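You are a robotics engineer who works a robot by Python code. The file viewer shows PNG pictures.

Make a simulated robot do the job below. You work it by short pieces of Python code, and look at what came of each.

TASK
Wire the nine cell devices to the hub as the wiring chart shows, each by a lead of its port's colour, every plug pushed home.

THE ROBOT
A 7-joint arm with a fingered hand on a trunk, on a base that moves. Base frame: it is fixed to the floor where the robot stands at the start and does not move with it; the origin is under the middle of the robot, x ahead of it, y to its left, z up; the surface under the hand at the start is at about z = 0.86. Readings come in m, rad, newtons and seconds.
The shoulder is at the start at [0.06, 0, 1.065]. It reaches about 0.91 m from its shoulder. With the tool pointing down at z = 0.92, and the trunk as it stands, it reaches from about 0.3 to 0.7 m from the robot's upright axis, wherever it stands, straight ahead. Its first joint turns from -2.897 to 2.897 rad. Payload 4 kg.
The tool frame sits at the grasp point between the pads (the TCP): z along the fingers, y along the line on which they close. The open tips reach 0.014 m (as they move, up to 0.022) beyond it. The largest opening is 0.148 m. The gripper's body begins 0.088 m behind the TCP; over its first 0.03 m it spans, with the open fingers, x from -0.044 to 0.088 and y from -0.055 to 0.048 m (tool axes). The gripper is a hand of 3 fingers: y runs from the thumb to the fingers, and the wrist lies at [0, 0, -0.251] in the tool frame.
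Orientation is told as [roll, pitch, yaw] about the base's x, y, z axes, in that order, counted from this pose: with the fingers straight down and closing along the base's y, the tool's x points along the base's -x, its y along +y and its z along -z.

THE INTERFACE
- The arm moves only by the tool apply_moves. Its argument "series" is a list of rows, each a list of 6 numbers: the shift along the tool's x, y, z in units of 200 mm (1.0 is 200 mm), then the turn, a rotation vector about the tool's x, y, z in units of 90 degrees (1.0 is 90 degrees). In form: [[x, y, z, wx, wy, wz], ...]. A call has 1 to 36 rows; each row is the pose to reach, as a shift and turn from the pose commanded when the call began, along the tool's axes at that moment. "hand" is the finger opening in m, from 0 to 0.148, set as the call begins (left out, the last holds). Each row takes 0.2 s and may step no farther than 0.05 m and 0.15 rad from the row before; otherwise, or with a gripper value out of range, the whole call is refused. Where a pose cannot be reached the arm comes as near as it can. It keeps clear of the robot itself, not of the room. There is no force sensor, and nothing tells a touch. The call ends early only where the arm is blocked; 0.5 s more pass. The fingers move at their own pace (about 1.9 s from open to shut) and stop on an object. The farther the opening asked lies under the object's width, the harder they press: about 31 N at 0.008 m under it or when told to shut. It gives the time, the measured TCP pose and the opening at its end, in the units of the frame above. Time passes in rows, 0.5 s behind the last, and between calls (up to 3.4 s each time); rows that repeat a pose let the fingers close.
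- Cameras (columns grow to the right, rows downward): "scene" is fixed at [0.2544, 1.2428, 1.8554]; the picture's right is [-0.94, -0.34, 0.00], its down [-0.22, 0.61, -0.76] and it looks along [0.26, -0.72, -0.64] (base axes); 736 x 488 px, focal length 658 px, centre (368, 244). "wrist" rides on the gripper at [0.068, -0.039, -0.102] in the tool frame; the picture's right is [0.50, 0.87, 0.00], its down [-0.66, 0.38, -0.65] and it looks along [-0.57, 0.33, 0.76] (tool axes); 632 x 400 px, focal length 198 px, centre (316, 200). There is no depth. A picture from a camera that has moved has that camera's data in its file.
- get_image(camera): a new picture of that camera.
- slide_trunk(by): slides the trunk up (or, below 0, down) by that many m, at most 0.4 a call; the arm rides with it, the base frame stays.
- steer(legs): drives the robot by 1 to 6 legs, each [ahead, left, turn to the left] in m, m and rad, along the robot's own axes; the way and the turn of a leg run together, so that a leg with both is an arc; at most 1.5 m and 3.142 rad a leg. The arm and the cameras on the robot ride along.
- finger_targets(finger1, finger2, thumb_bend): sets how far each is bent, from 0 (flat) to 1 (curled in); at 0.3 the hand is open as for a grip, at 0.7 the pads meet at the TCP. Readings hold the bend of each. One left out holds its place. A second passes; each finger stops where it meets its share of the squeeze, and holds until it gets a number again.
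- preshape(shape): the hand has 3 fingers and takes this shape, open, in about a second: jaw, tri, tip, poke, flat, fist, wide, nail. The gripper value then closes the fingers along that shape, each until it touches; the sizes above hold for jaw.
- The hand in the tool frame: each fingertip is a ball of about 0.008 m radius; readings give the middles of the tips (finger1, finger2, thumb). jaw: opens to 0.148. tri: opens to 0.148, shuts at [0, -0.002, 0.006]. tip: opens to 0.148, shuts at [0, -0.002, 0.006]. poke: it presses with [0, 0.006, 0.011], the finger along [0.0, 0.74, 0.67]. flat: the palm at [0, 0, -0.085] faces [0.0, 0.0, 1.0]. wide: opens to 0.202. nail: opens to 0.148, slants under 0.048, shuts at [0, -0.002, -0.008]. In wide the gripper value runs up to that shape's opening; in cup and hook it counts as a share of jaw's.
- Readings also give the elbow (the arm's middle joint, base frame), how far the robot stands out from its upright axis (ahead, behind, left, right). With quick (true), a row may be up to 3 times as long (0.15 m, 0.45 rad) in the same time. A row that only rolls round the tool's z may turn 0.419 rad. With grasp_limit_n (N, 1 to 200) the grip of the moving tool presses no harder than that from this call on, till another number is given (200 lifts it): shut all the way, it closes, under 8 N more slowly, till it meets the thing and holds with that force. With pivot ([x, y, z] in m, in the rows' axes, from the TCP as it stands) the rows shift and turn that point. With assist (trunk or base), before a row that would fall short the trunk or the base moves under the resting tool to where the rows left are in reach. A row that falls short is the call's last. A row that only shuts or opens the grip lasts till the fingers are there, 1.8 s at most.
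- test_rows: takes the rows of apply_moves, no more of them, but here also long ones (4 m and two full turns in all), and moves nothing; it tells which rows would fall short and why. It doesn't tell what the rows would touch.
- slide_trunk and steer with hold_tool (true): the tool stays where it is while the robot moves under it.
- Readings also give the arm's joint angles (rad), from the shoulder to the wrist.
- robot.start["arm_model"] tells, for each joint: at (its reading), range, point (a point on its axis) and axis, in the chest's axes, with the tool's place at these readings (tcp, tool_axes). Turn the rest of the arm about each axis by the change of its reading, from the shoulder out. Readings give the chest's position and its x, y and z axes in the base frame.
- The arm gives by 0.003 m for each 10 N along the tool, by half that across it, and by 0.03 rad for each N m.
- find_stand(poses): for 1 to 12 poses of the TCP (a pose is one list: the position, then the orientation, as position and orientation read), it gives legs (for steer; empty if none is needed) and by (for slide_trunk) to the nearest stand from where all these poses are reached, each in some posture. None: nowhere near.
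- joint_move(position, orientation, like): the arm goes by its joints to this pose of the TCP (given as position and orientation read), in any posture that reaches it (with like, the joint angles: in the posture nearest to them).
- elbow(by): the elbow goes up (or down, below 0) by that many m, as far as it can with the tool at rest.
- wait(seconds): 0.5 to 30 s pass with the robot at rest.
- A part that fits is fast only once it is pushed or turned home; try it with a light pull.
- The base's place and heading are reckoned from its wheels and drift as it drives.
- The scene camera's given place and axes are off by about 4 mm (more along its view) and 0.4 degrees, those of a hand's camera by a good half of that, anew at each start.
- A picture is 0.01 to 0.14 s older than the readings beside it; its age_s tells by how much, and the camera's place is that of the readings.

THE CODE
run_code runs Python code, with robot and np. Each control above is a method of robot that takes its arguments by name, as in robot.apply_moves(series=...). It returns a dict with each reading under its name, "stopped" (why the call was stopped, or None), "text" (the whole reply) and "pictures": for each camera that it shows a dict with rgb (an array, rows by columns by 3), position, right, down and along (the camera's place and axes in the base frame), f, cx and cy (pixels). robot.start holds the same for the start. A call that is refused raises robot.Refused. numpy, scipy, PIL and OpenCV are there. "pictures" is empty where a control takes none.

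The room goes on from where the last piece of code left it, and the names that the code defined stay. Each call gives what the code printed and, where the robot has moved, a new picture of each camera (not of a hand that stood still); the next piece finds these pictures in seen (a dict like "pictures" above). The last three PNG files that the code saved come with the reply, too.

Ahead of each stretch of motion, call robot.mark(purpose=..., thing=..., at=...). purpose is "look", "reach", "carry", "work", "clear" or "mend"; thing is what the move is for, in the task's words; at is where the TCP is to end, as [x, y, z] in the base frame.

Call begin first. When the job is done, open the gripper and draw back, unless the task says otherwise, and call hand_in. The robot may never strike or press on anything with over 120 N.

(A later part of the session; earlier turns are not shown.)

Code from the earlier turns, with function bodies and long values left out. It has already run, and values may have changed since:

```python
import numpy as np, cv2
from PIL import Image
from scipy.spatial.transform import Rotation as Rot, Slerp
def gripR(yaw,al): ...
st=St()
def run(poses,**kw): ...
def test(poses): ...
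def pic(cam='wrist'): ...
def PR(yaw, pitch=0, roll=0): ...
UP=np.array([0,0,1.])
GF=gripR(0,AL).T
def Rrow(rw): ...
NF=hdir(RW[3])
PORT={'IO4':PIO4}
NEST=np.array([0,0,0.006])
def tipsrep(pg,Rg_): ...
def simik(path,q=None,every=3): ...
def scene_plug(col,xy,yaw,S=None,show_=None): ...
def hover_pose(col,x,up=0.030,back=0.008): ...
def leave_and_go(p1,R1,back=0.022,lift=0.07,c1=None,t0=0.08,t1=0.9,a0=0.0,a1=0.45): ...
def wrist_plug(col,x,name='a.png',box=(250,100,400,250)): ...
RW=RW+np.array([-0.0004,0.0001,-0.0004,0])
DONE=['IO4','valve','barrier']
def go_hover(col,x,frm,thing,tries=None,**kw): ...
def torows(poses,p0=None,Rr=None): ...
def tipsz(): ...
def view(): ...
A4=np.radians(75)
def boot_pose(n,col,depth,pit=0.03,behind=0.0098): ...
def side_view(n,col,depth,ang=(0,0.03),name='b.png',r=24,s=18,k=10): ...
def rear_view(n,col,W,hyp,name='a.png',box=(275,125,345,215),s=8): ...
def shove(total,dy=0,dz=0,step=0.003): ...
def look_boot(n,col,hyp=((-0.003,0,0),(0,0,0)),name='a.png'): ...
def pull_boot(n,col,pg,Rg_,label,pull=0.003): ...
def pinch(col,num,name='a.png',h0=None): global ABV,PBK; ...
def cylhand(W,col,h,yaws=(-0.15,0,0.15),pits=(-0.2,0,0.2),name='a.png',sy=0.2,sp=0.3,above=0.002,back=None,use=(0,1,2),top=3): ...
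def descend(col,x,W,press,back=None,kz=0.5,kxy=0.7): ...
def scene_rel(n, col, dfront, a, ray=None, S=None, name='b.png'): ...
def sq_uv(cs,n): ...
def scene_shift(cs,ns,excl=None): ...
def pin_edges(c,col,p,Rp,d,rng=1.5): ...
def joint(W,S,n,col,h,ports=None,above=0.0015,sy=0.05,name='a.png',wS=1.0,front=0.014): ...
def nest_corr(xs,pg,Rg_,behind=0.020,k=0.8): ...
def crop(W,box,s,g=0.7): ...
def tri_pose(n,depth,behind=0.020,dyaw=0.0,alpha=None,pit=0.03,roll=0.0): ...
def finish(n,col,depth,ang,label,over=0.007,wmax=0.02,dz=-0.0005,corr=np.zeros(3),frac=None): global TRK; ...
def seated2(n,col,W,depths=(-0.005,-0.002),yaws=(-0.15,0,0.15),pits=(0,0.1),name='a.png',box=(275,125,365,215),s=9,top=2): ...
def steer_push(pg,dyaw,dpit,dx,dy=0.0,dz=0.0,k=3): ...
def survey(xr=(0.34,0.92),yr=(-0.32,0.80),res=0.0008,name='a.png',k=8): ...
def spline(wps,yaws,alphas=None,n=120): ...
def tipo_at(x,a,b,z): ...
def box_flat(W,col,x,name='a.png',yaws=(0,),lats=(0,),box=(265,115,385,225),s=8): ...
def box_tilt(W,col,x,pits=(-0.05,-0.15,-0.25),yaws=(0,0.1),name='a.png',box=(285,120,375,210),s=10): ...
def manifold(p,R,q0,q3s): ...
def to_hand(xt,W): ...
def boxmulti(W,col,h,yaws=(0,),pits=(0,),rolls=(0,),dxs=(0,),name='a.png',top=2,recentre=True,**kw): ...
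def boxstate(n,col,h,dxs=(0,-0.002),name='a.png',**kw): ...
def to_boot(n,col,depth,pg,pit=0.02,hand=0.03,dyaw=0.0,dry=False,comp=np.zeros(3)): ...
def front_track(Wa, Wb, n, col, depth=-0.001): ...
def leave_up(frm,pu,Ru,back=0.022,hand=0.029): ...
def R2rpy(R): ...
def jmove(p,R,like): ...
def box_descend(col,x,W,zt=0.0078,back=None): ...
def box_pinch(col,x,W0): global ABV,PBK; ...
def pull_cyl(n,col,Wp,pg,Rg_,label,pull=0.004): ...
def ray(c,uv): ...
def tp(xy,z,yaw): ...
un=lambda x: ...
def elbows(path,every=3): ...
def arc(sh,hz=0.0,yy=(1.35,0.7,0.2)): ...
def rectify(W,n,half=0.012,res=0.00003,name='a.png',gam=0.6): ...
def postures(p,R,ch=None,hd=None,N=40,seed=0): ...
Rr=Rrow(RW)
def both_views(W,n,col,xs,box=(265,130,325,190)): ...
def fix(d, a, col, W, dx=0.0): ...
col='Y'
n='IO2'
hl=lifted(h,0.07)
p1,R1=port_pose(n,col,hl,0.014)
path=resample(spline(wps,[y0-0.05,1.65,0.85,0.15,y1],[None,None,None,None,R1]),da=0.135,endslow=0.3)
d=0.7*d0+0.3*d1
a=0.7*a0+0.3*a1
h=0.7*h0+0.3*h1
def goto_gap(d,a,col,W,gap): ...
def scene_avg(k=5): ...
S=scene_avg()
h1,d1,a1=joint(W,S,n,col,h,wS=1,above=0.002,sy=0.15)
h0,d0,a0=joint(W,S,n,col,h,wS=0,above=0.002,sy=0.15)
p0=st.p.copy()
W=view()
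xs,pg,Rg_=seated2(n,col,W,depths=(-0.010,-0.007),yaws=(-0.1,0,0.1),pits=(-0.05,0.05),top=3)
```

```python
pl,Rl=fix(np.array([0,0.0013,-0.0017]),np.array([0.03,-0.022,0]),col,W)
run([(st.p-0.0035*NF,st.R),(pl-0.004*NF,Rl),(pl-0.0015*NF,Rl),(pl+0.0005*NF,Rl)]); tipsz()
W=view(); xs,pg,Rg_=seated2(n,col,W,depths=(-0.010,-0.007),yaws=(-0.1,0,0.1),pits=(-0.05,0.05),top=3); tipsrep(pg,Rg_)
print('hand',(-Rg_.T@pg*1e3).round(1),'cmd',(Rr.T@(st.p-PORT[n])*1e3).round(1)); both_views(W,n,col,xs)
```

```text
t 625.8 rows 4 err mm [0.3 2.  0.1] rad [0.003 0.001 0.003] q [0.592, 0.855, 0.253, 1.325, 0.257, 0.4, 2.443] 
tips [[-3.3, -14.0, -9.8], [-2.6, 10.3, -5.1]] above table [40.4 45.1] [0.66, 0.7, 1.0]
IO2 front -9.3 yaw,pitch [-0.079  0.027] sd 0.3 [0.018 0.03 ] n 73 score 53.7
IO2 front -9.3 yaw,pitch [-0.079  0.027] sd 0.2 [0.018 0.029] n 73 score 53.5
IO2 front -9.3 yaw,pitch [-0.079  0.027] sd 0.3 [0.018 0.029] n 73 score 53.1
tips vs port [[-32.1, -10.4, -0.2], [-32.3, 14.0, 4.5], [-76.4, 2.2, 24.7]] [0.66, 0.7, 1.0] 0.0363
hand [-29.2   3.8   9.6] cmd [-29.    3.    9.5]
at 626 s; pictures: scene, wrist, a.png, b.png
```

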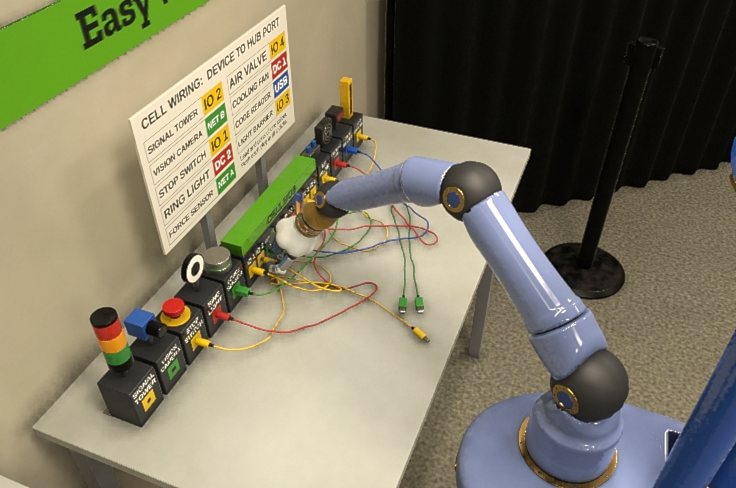

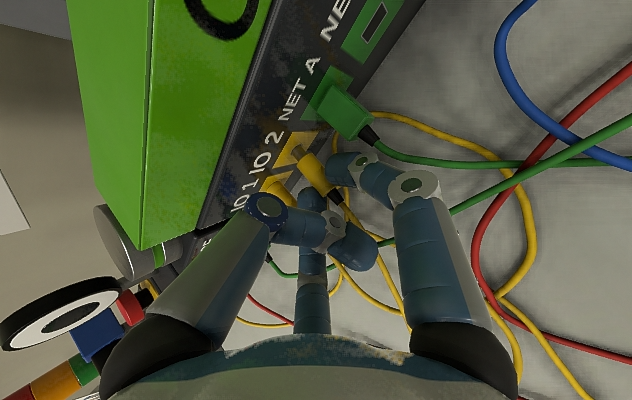

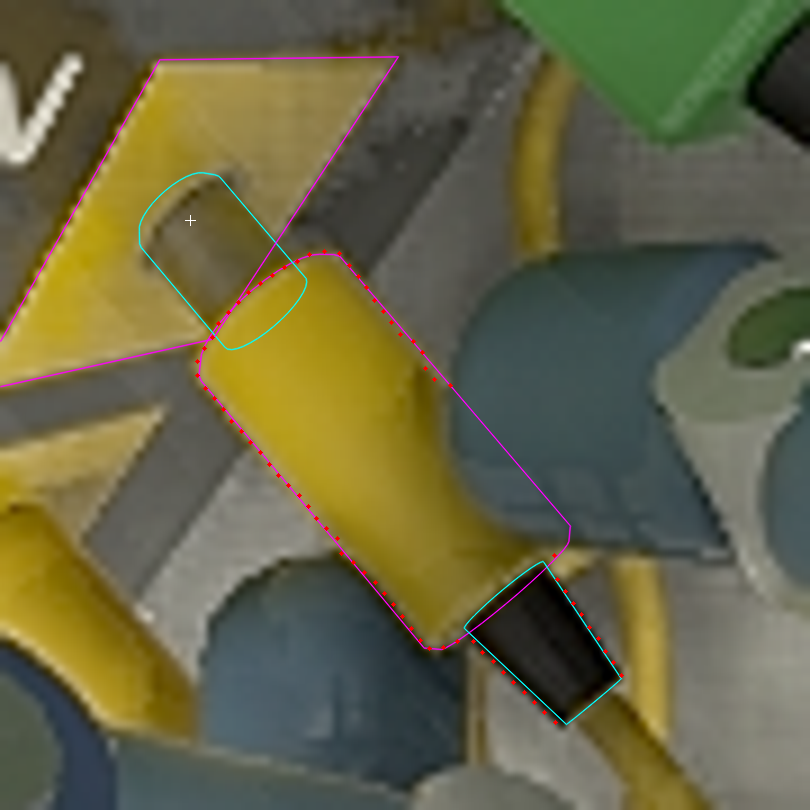

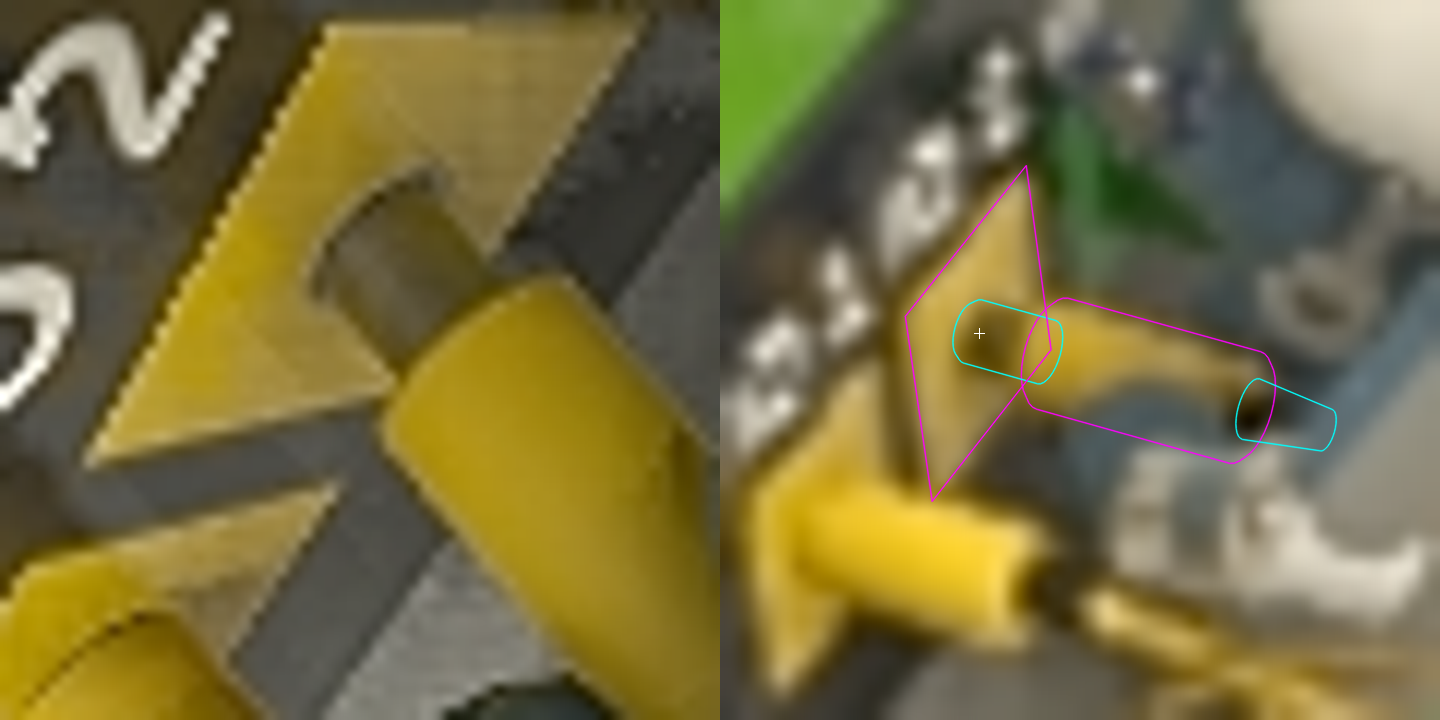

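```python
run([(st.p+Rr@np.array([v,y,z]),st.R) for v,y,z in((0.0003,-0.0018,0),(0.002,-0.0022,0),(0.004,-0.0022,0))]); tipsz()
W=view(); xs,pg,Rg_=seated2(n,col,W,depths=(-0.009,-0.006),yaws=(-0.1,0,0.1),pits=(-0.05,0.05),top=3); tipsrep(pg,Rg_)
print('hand',(-Rg_.T@pg*1e3).round(1),'cmd',(Rr.T@(st.p-PORT[n])*1e3).round(1)); both_views(W,n,col,xs)
```

```text
t 626.9 rows 3 err mm [-0.6  2.6  1. ] rad [0.005 0.004 0.004] q [0.585, 0.864, 0.246, 1.302, 0.257, 0.415, 2.447] 
tips [[-3.2, -13.5, -10.1], [-2.6, 10.3, -5.1]] above table [41. 46.] [0.66, 0.69, 1.0]
IO2 front -6.8 yaw,pitch [-0.036 -0.009] sd 0.3 [0.023 0.039] n 71 score 52.8
IO2 front -6.6 yaw,pitch [-0.048  0.01 ] sd 0.3 [0.022 0.037] n 72 score 52.7
IO2 front -6.6 yaw,pitch [-0.046  0.007] sd 0.3 [0.023 0.038] n 72 score 51.5
tips vs port [[-28.7, -11.1, 0.4], [-29.0, 12.7, 5.4], [-73.1, 0.8, 25.7]] [0.66, 0.69, 1.0] 0.0364
hand [-25.9   2.5  10.5] cmd [-25.    0.8   9.5]
at 627 s; pictures: scene, wrist, a.png, b.png
```

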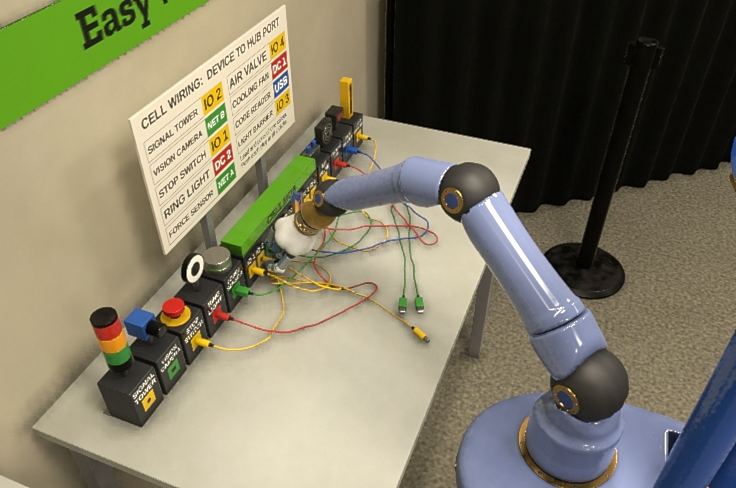

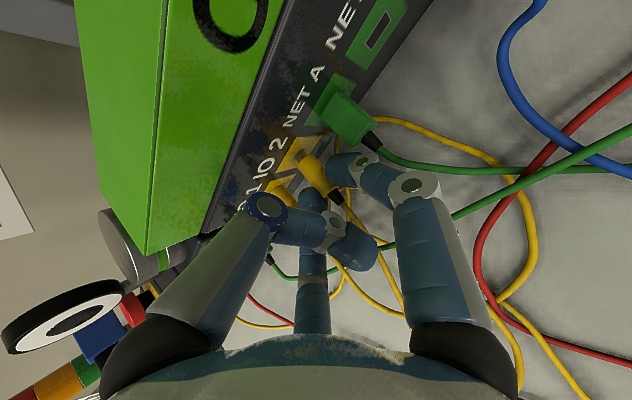

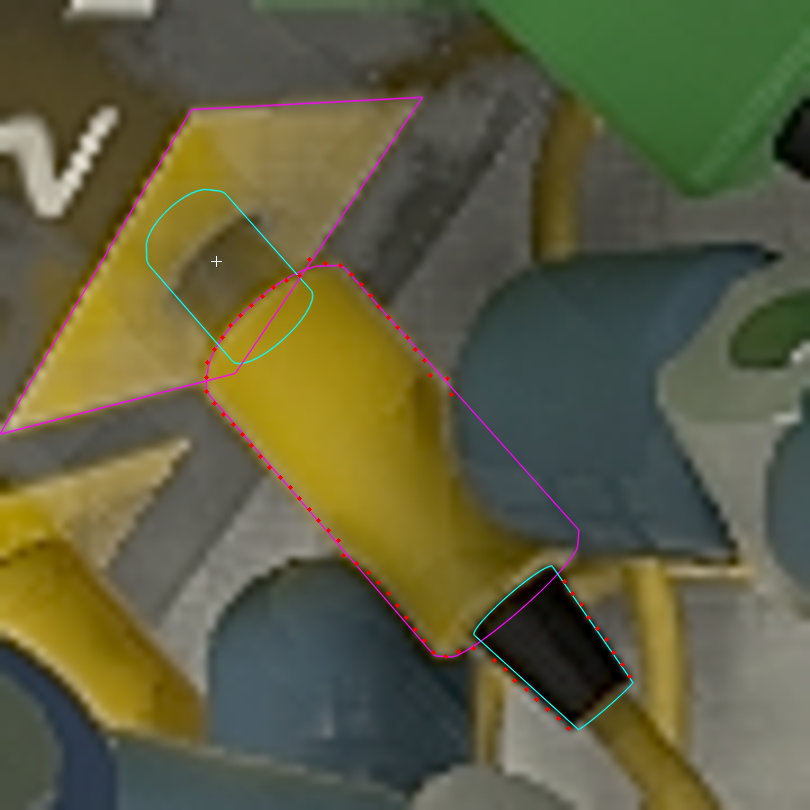

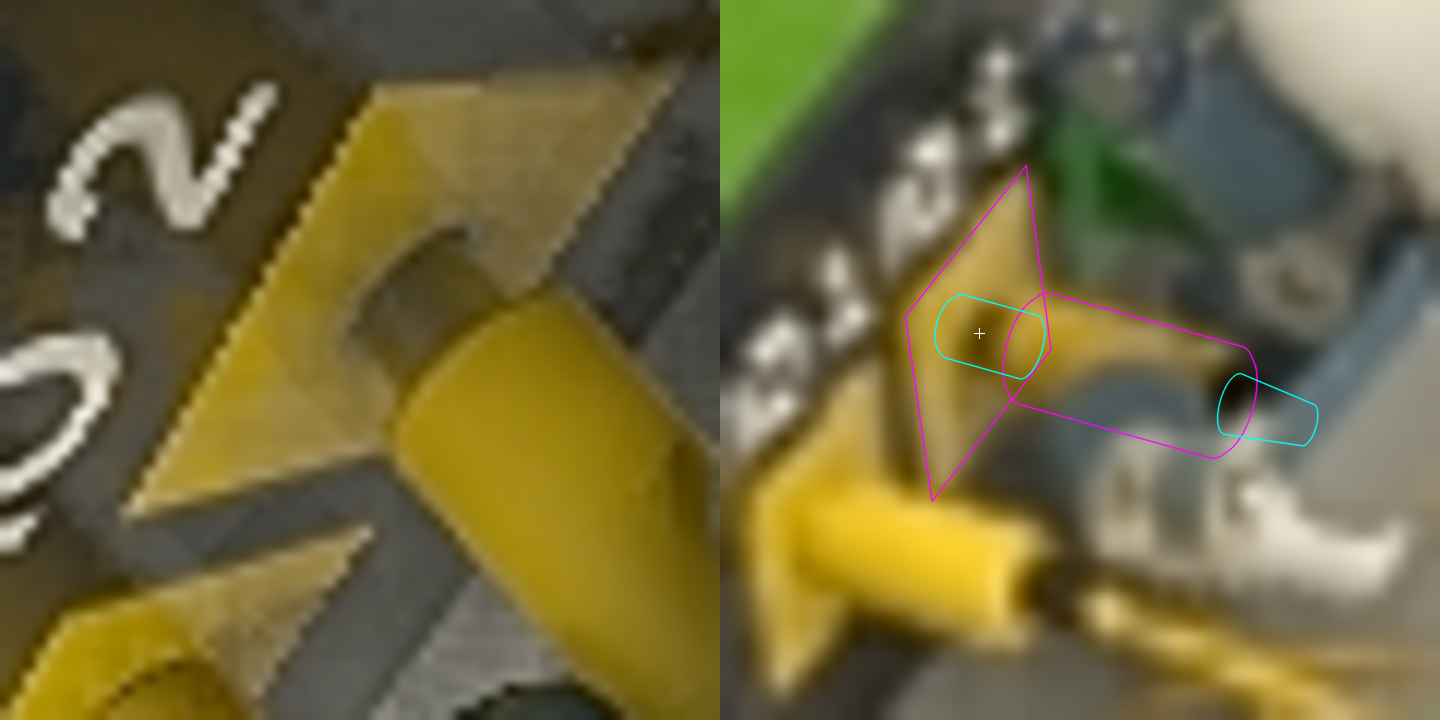

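```python
def to_tripod2(n,col,xs,pg,Rg_,behind=0.0225,hand=0.026,dry=False,comp=np.zeros(3)):
    G=st.R@GF; port=st.p+G@pg; Rr=Rrow(RW)
    nest=port+Rr@(PR(xs[1],xs[2])@np.array([xs[0]-behind,0,0])+comp)
    R3=gripR(RW[3],A4); p3=nest-R3@NEST
    pa=port+Rr@np.array([-0.047,0,0.016]); pb_=port+Rr@np.array([-0.060,0,0.013]); sl=Slerp([0,1],Rot.from_matrix([st.R,R3]))
    path=[(0.5*(st.p+pa),st.R),(pa,sl(0.08).as_matrix())]
    for t in(0.26,0.46,0.66,0.86): path.append((pa+(pb_-pa)*t,sl(t).as_matrix()))
    path+=[(p3+Rr@np.array(v),R3) for v in([-0.022,0,0.005],[-0.016,0,-0.002],[-0.007,0,-0.003],[0,0,-0.0015])]
    r=test(path+[(p3+0.015*NF,R3)])
    if dry or 'every row is in reach' not in r['text']: simik(path,every=2); return
    return run(path,hand=hand)
run([(st.p+Rr@np.array([v,y,z]),st.R) for v,y,z in((0.001,-0.0005,-0.0005),(0.002,-0.0006,-0.0006))])
robot.mark(purpose='work',thing='yellow plug in IO 2: change to a three-finger grip',at=(PORT[n]-0.034*NF).tolist())
st.last=robot.finger_targets(finger1=0.64,finger2=0.64); tipsz()
W=view(); xs,pg,Rg_=seated2(n,col,W,depths=(-0.007,-0.004),yaws=(-0.1,0,0.1),pits=(-0.05,0.1),top=3)
if xs[0]>-0.008 and abs(xs[1])<0.25 and xs[2]<0.25:
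    to_tripod2(n,col,xs*[1,0.5,0.5,1,1],pg,Rg_)
    W=view(); xs,pg,Rg_=seated2(n,col,W,depths=(-0.007,-0.004),yaws=(-0.1,0,0.1),pits=(-0.05,0.1),top=3); tipsrep(pg,Rg_); e=nest_corr(xs,pg,Rg_,behind=0.0225)
    Image.fromarray((255*(W['rgb']/255.)**0.75).astype(np.uint8)).crop((200,40,480,300)).resize((1120,1040),Image.BICUBIC).save('b.png')
```

```text
t 627.7 rows 2 err mm [-1.9  1.4  0.3] rad [0.006 0.005 0.003] q [0.597, 0.874, 0.267, 1.288, 0.216, 0.419, 2.475] 
tips [[-3.5, -15.9, -10.6], [-6.4, 17.8, -8.3]] above table [39.2 41.5] [0.65, 0.64, 1.0]
IO2 front -6.3 yaw,pitch [ 0.002 -0.027] sd 0.3 [0.022 0.035] n 75 score 61.3
IO2 front -6.4 yaw,pitch [ 0.005 -0.033] sd 0.3 [0.023 0.038] n 76 score 60.9
IO2 front -6.3 yaw,pitch [-0.002 -0.024] sd 0.3 [0.023 0.037] n 77 score 60.4
every row is in reach
fingertips at the last pose, as now bent (base frame): [[0.83, 0.298, 0.893], [0.827, 0.33, 0.892], [0.782, 0.314, 0.884]]
t 631.5 rows 10 err mm [ 0.4 -0.1 -0.6] rad [ 0.002 -0.003  0.003] q [1.278, 1.422, 1.141, 1.716, -0.267, -0.424, 2.079] 
IO2 front -5.0 yaw,pitch [-0.051  0.034] sd 0.8 [0.032 0.029] n 61 score 47.0
IO2 front -5.0 yaw,pitch [-0.052  0.034] sd 0.8 [0.032 0.029] n 61 score 46.7
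IO2 front -5.0 yaw,pitch [-0.052  0.034] sd 0.8 [0.033 0.03 ] n 60 score 46.0
tips vs port [[-31.2, -17.6, -12.1], [-31.5, 18.4, -12.3], [-22.9, -0.3, 19.2]] [0.63, 0.63, 0.63] 0.0258
nest off mm [-1.  -1.1 -0.7]
at 632 s; pictures: scene, wrist, a.png, b.png
```

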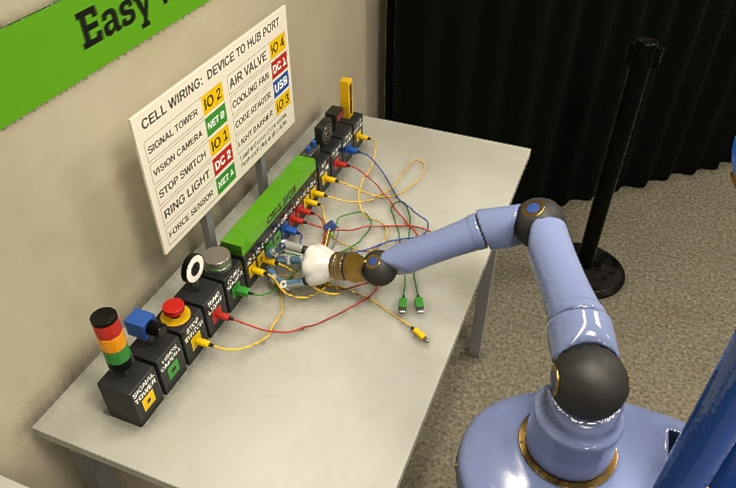

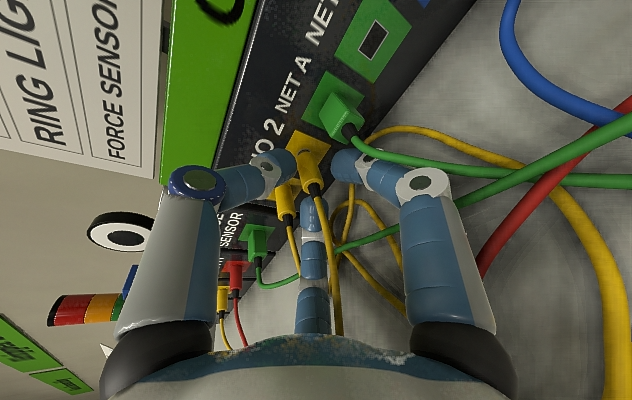

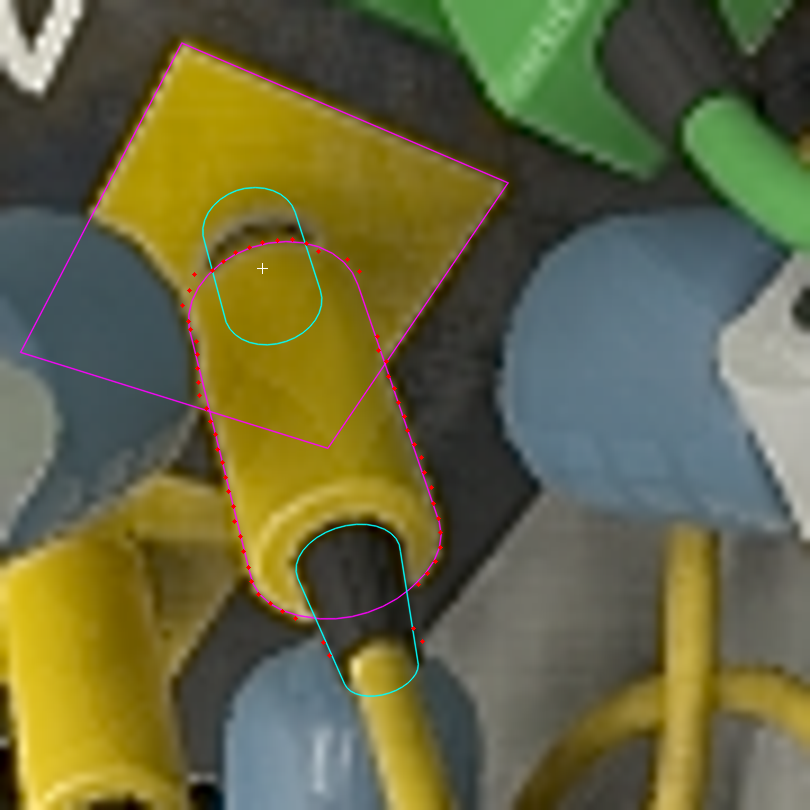

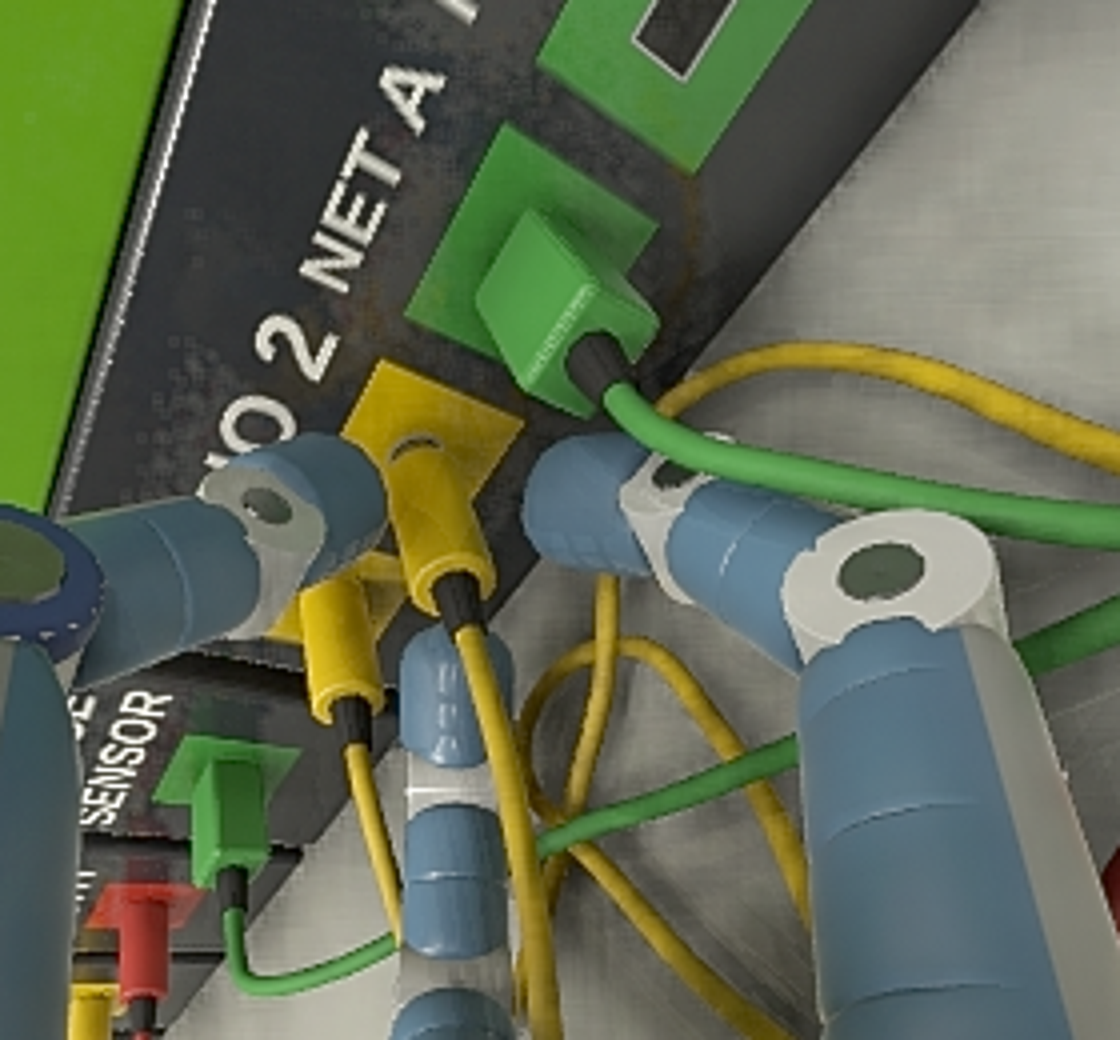

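```python
pn=st.p+Rr@e; run([(pn,st.R)]*3,hand=0.0)
robot.mark(purpose='work',thing='push the yellow plug home in IO 2',at=(st.p+0.0135*NF).tolist())
pgn=pg-(st.R@GF).T@(Rr@e)
steer_push(pgn,0.035,-0.03,0.004,k=3); shove(0.0095)
W=view(); xs,pg,Rg_=seated2(n,col,W,depths=(-0.003,-0.001,0),yaws=(-0.05,0.05),pits=(-0.03,0.05),top=3); tipsrep(pg,Rg_)
print('hand',(-Rg_.T@pg*1e3).round(1),'lag',((-Rg_.T@pg-Rr.T@(st.p-PORT[n]))*1e3).round(1)); both_views(W,n,col,[0.0],box=(275,130,345,200))
```

```text
t 632.6 rows 3 err mm [ 0.5 -0.1 -0.8] rad [ 0.002 -0.003  0.002] q [1.274, 1.422, 1.141, 1.714, -0.265, -0.428, 2.079] 
t 633.7 rows 3 err mm [-1.7 -1.5  0.7] rad [ 0.001 -0.004 -0.005] q [1.269, 1.398, 1.138, 1.686, -0.246, -0.358, 2.082] 
t 634.8 rows 4 err mm [-4.1  1.6  1.5] rad [ 0.004 -0.001 -0.003] q [1.248, 1.396, 1.134, 1.656, -0.234, -0.346, 2.082] 
IO2 front -0.1 yaw,pitch [-0.009  0.03 ] sd 0.7 [0.038 0.037] n 35 score 27.2
IO2 front 0.1 yaw,pitch [-0.017  0.038] sd 0.8 [0.04  0.039] n 34 score 26.3
IO2 front 0.1 yaw,pitch [-0.018  0.036] sd 0.8 [0.041 0.039] n 33 score 26.1
tips vs port [[-21.5, -10.6, -5.6], [-21.6, 11.4, -4.4], [-17.8, -0.6, 10.4]] [0.68, 0.68, 0.68] 0.0092
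hand [-24.9  -0.9   3.2] lag [-4.3 -0.1  2. ]
at 635 s; pictures: scene, wrist, a.png, b.png
```

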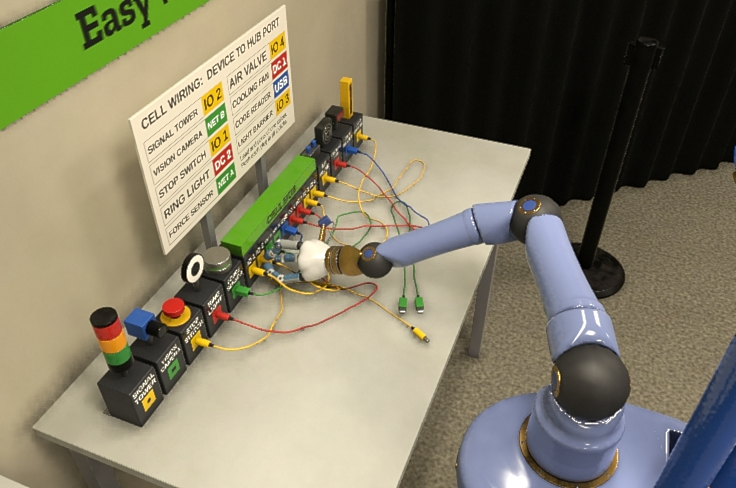

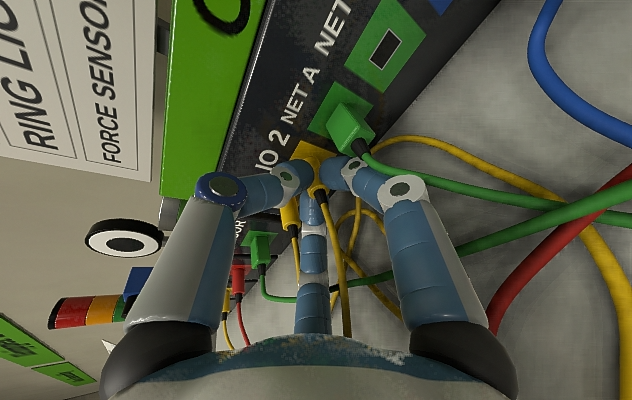

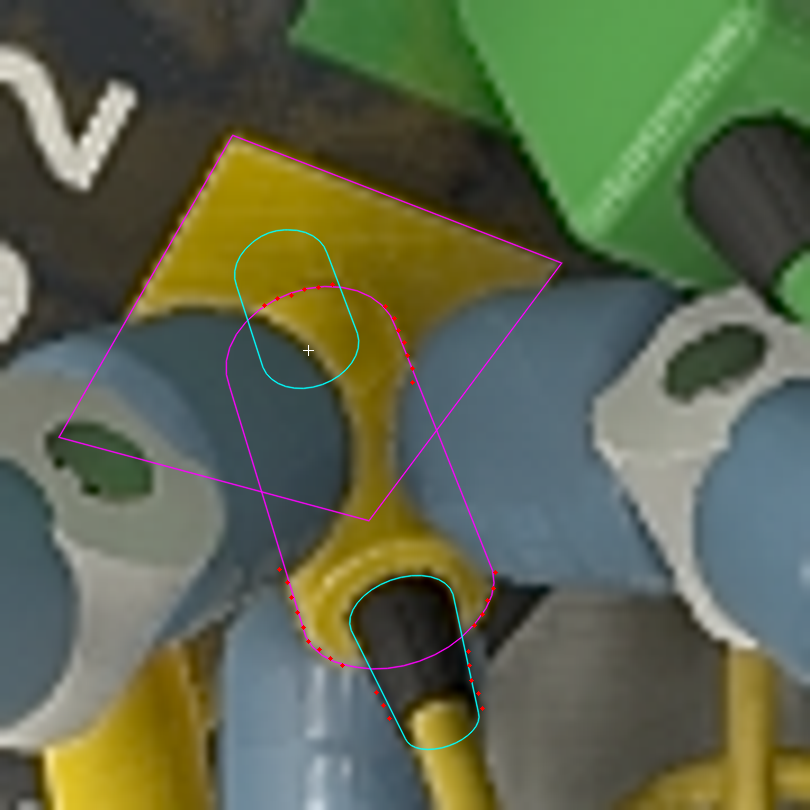

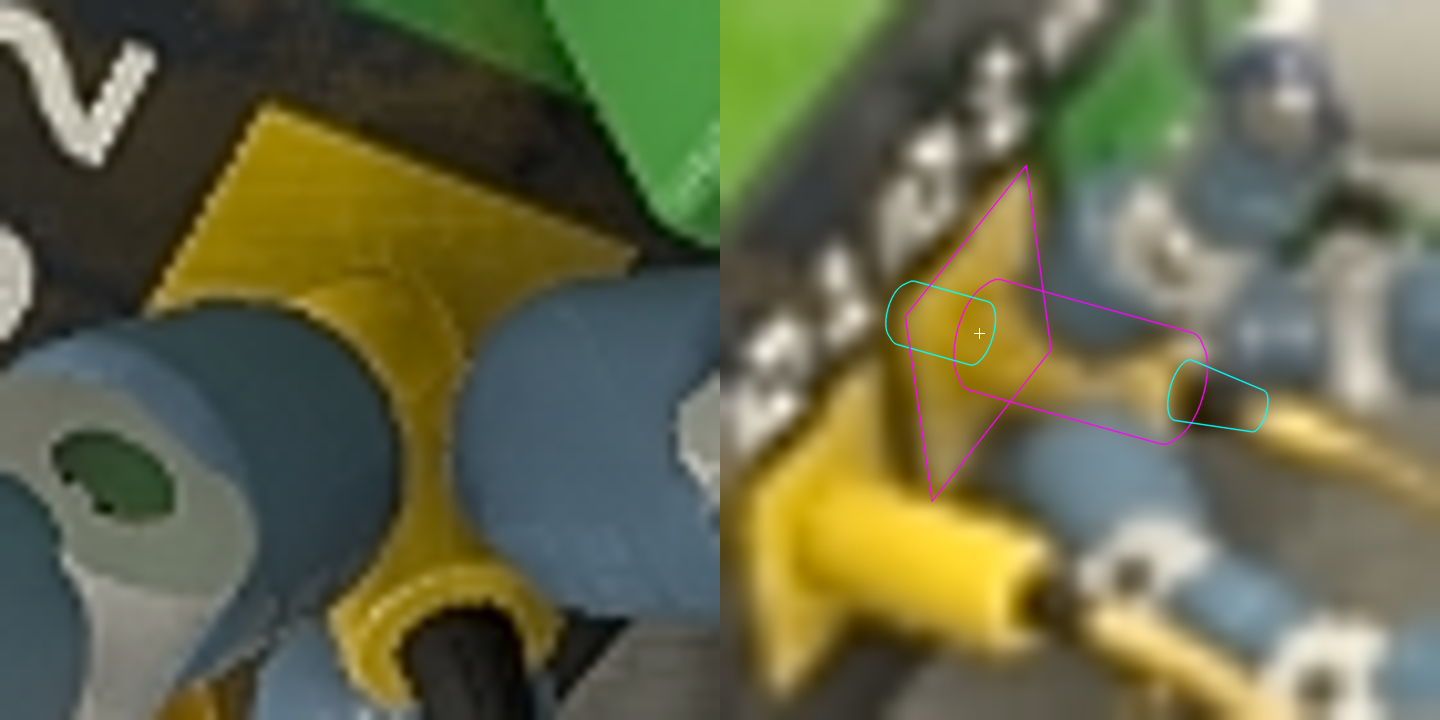

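```python
Wp=W; W,xs,pg,Rg_=pull_cyl(n,col,Wp,pg,Rg_,'IO 2',pull=0.005); both_views(W,n,col,[0.0],box=(275,130,345,200))
```

```text
t 635.6 rows 2 err mm [ 3.7 -0.1  0.1] rad [ 0.001 -0.003 -0.005] q [1.258, 1.395, 1.138, 1.672, -0.236, -0.353, 2.079] 
IO2 front 0.3 yaw,pitch [-0.027  0.029] sd 0.7 [0.037 0.036] n 37 score 27.4
IO2 front 0.2 yaw,pitch [-0.025  0.029] sd 0.7 [0.037 0.036] n 37 score 27.3
IO2 front 0.3 yaw,pitch [-0.031  0.035] sd 0.7 [0.039 0.038] n 36 score 27.0
tips vs port [[-22.4, -10.4, -5.7], [-22.5, 11.6, -4.5], [-18.6, -1.1, 9.7]] [0.68, 0.68, 0.68] 0.0091
hand moved [-0.9  0.2 -0.1] lag [4.1 0.2 0.9] plug vs hand (np.float64(0.0011353815298974755), np.float64(0.32700102292629535), np.float64(0.9928905305033461))
at 636 s; pictures: scene, wrist, a.png, b.png
```

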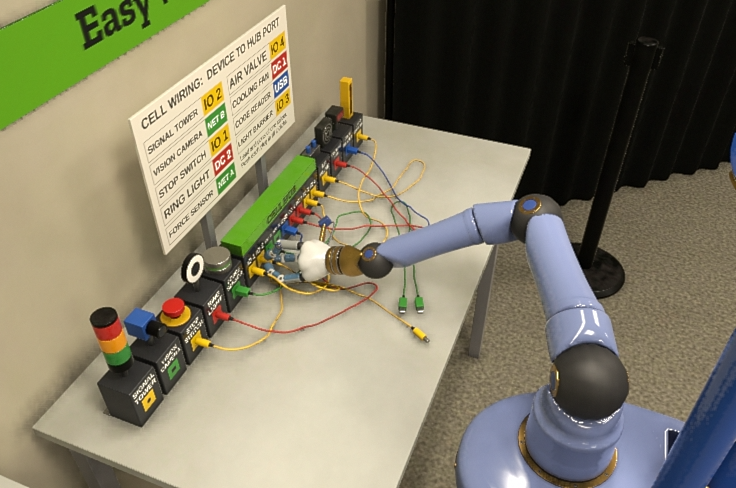

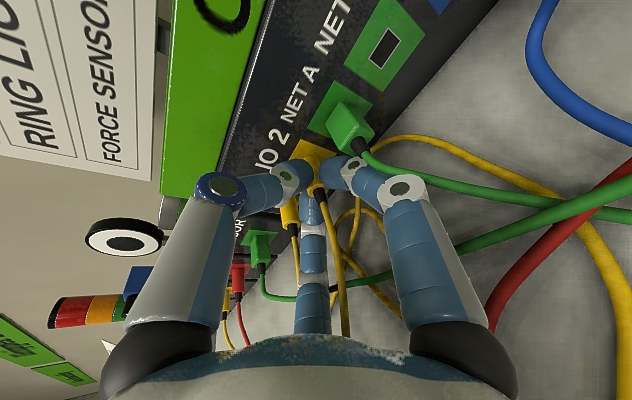

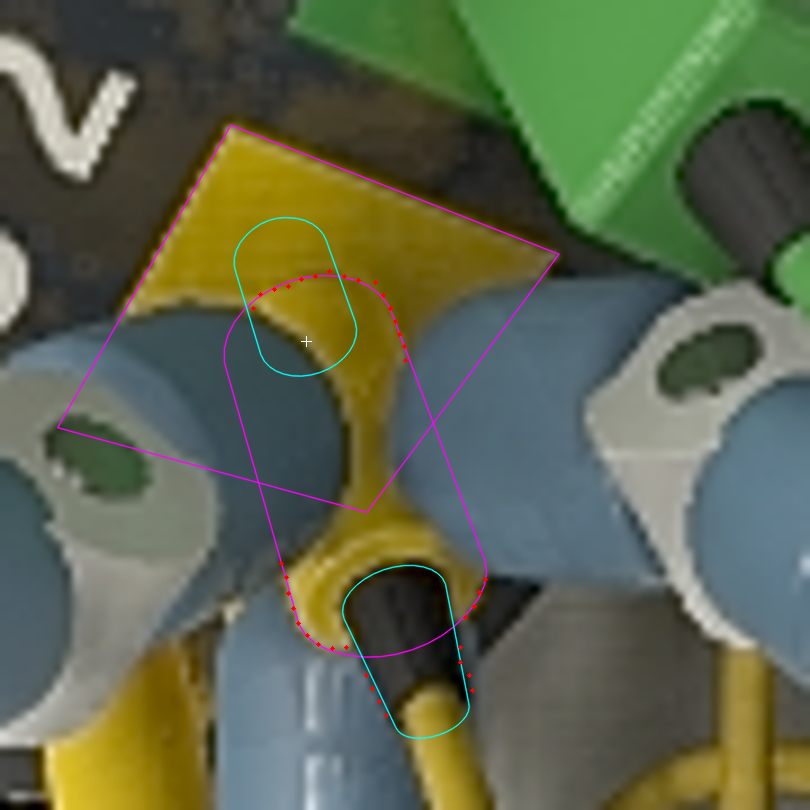

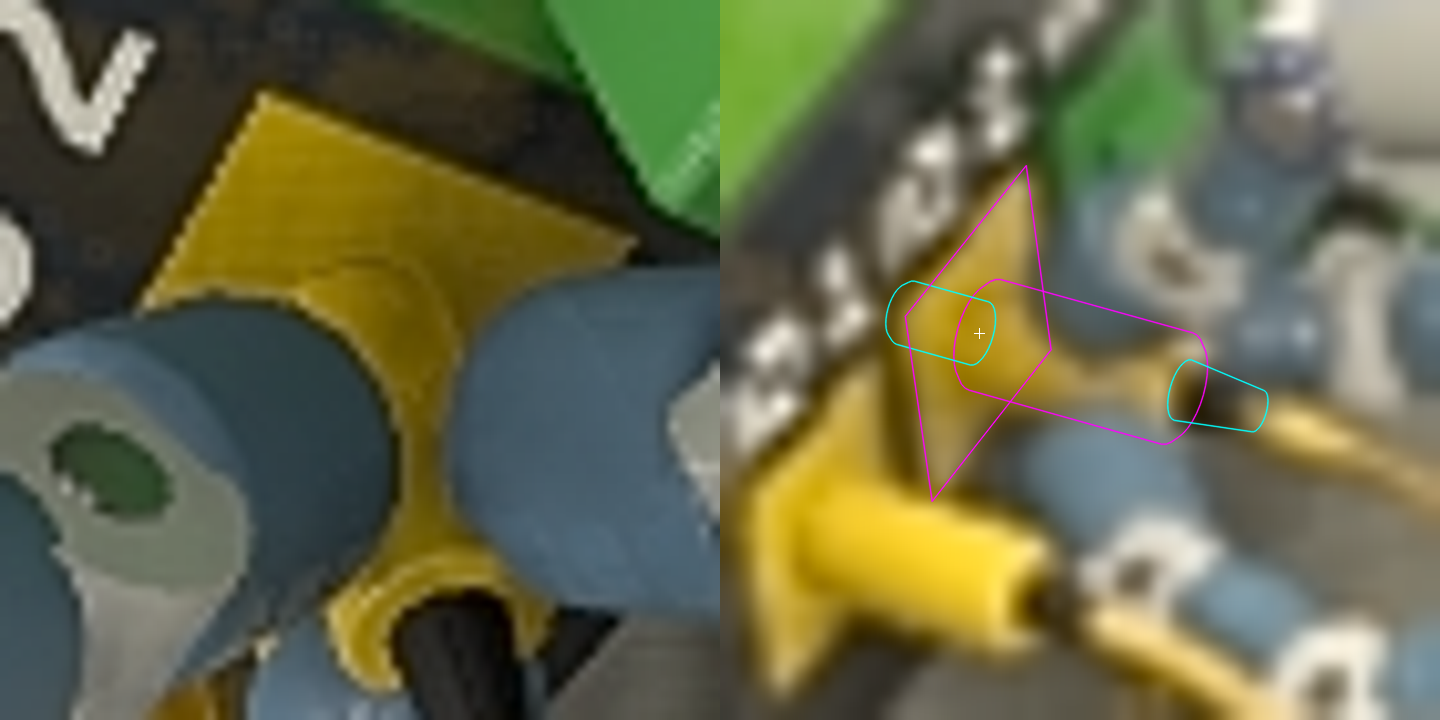

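```python
DONE.append('IO2'); n='tower'
S=survey(xr=(0.38,0.90),yr=(0.05,0.75),res=0.0005,name='a.png',k=8)
x=scene_plug(col,(0.447,0.378),2.7,S=S,show_='b.png')+[0.003,0.0055,0]
p1,R1=hover_pose(col,x)
path=leave_and_go(p1,R1,back=0.028,lift=0.11,c1=0.08*UP,t1=1.0,t0=0.1); print(len(path)); test(path); qe=simik(path,every=3); print(np.round([p for p,R in path[:7]],3))
```

```text
scene plug [0.4468 0.3795 2.6528] 0.182
26
every row is in reach
fingertips at the last pose, as now bent (base frame): [[0.482, 0.38, 0.901], [0.472, 0.36, 0.902], [0.467, 0.376, 0.912]]
0 [ 1.27  1.39  1.14  1.69 -0.24 -0.35  2.08] 0.0
3 [ 1.34  1.24  1.12  1.84 -0.15 -0.35  2.1 ] 0.0
6 [ 1.42  0.99  1.13  1.77 -0.1   0.23  2.11] 0.0
9 [ 1.43  0.97  1.16  1.6  -0.17  0.74  1.96] 0.0
12 [ 1.41  1.01  1.2   1.47 -0.24  1.12  1.71] 0.0
15 [ 1.38  1.08  1.24  1.38 -0.31  1.43  1.44] 0.0
18 [ 1.33  1.12  1.25  1.36 -0.41  1.66  1.17] 0.0
21 [ 1.28  1.15  1.26  1.41 -0.55  1.8   0.92] 0.0
24 [ 1.22  1.19  1.26  1.5  -0.71  1.85  0.7 ] 0.0
25 [ 1.21  1.2   1.25  1.51 -0.74  1.85  0.67] 0.0
[[0.816 0.312 0.904]
 [0.808 0.312 0.904]
 [0.788 0.313 0.906]
 [0.778 0.314 0.925]
 [0.759 0.317 0.944]
 [0.743 0.319 0.955]
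 [0.727 0.322 0.962]]
at 636 s; pictures: scene, wrist, a.png, b.png
```

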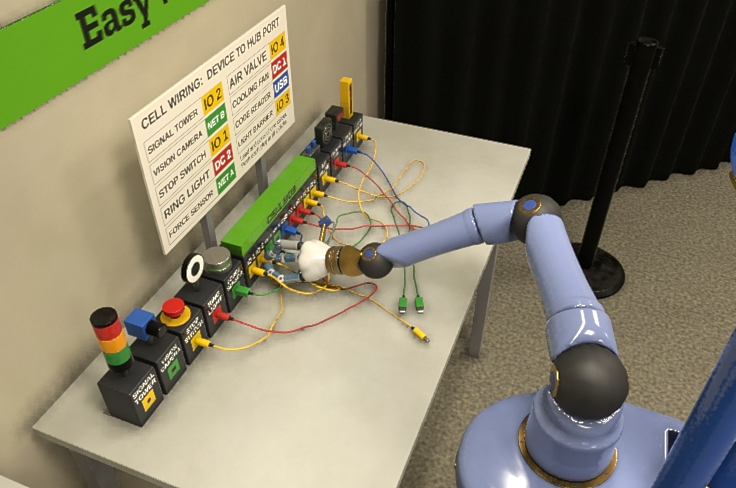

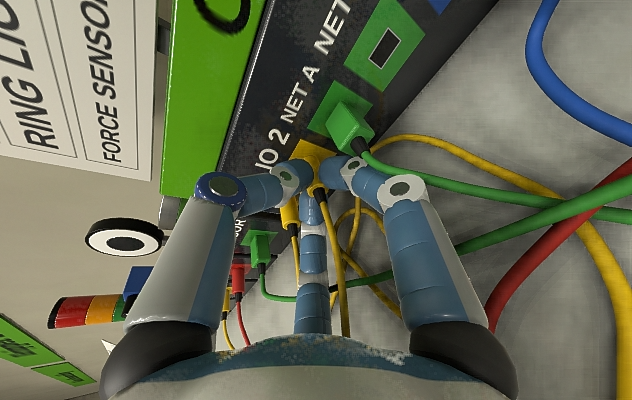

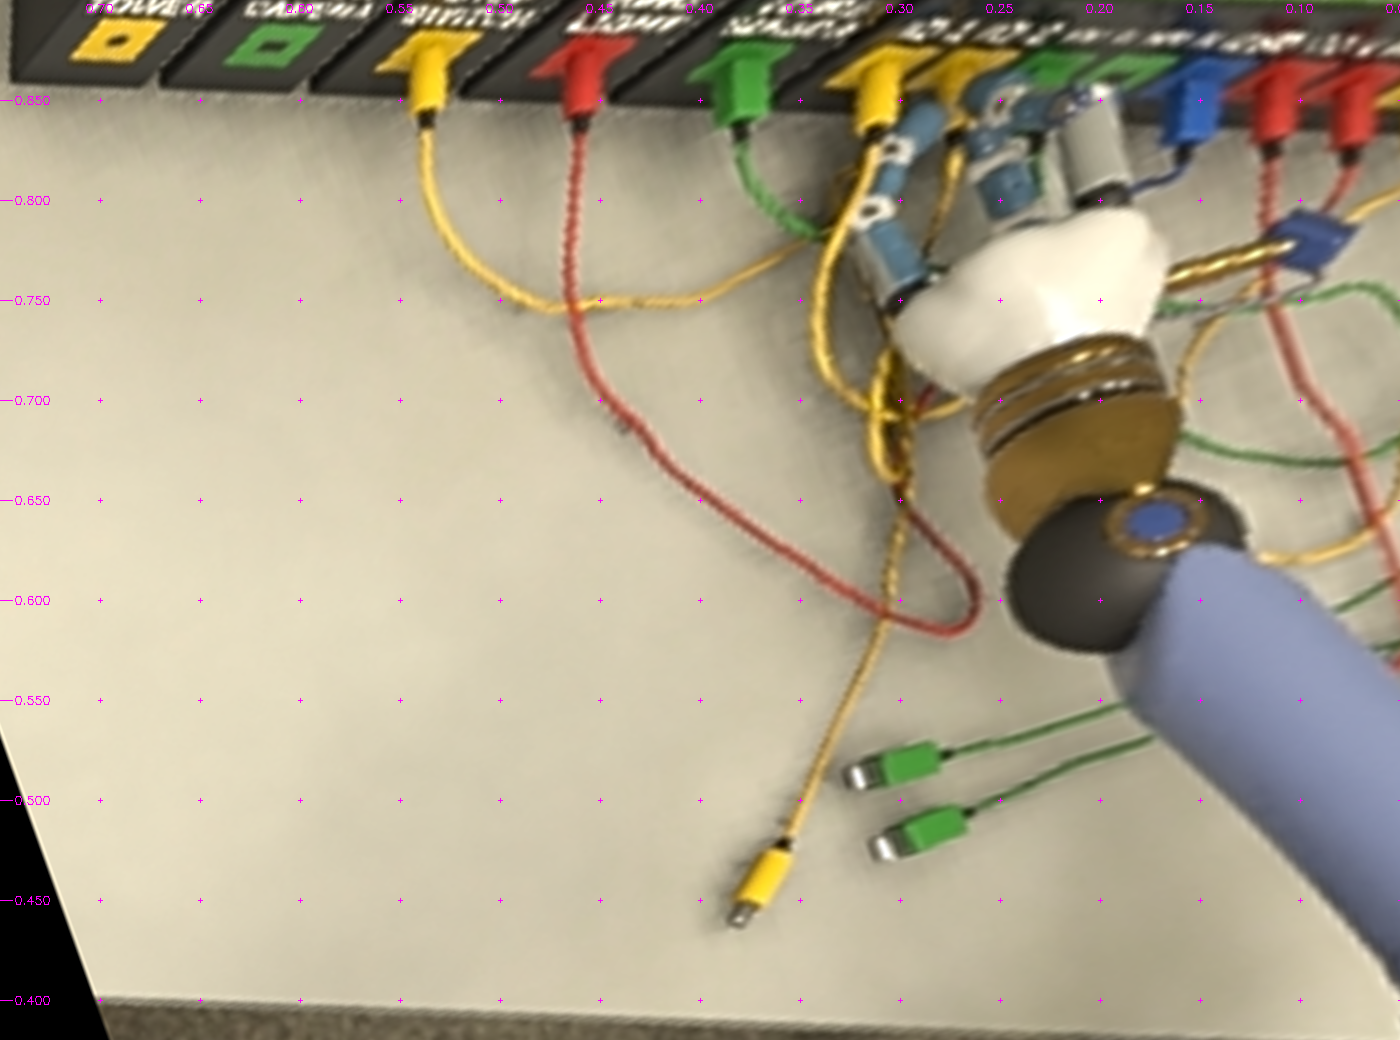

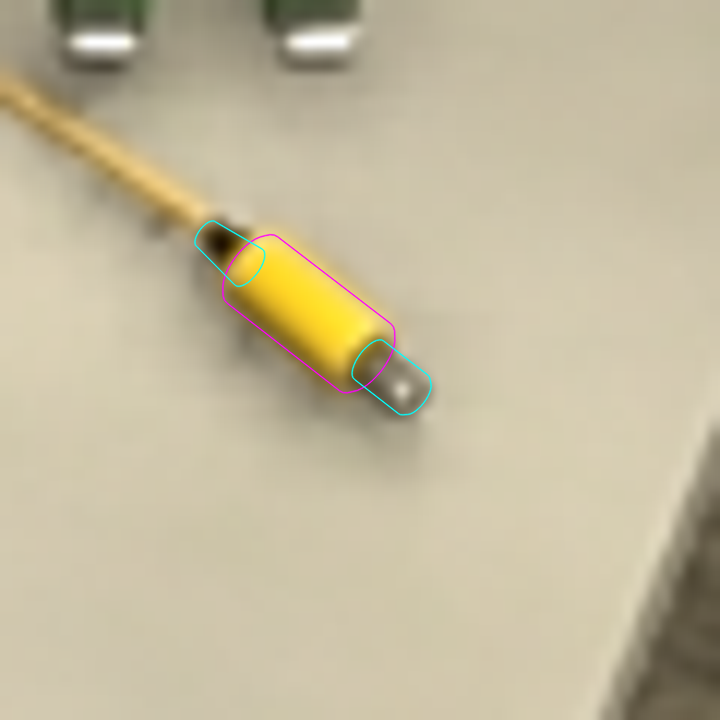

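```python
REL=0.027
ok=go_hover(col,x,'IO 2','second plug of the last yellow lead',tries=[dict(lift=0.11,c1=0.08*UP,t1=1.0,t0=0.1)],back=0.034)
REL=0.029
x,W=wrist_plug(col,x)
S=survey(xr=(0.55,0.90),yr=(0.12,0.62),res=0.00035,name='b.png',k=10)
```

```text
t 637.3 rows 3 err mm [ 1.9  0.4 -0.3] rad [ 0.003 -0.    -0.001] q [1.354, 1.379, 1.145, 1.808, -0.248, -0.394, 2.063] 
t 642.3 rows 23 err mm [ 1.1 -2.1  0.8] rad [ 0.004  0.003 -0.003] q [1.166, 1.124, 1.143, 1.489, -0.66, 1.808, 0.6] 
vs cmd: cam [-0.1 -1.8  1.2] [ 0.003   0.0024 -0.0062] read [ 1.3 -1.9  0.9] [ 0.0018  0.0012 -0.0045] fk [ 1.2 -2.4  1.3] [-0.0002  0.0002 -0.0056]
wrist plug [0.4492 0.383  2.5967] 0.099 edges [0.4494 0.3829 2.6013] 65 0.36
at 644 s; pictures: scene, wrist, a.png, b.png
```

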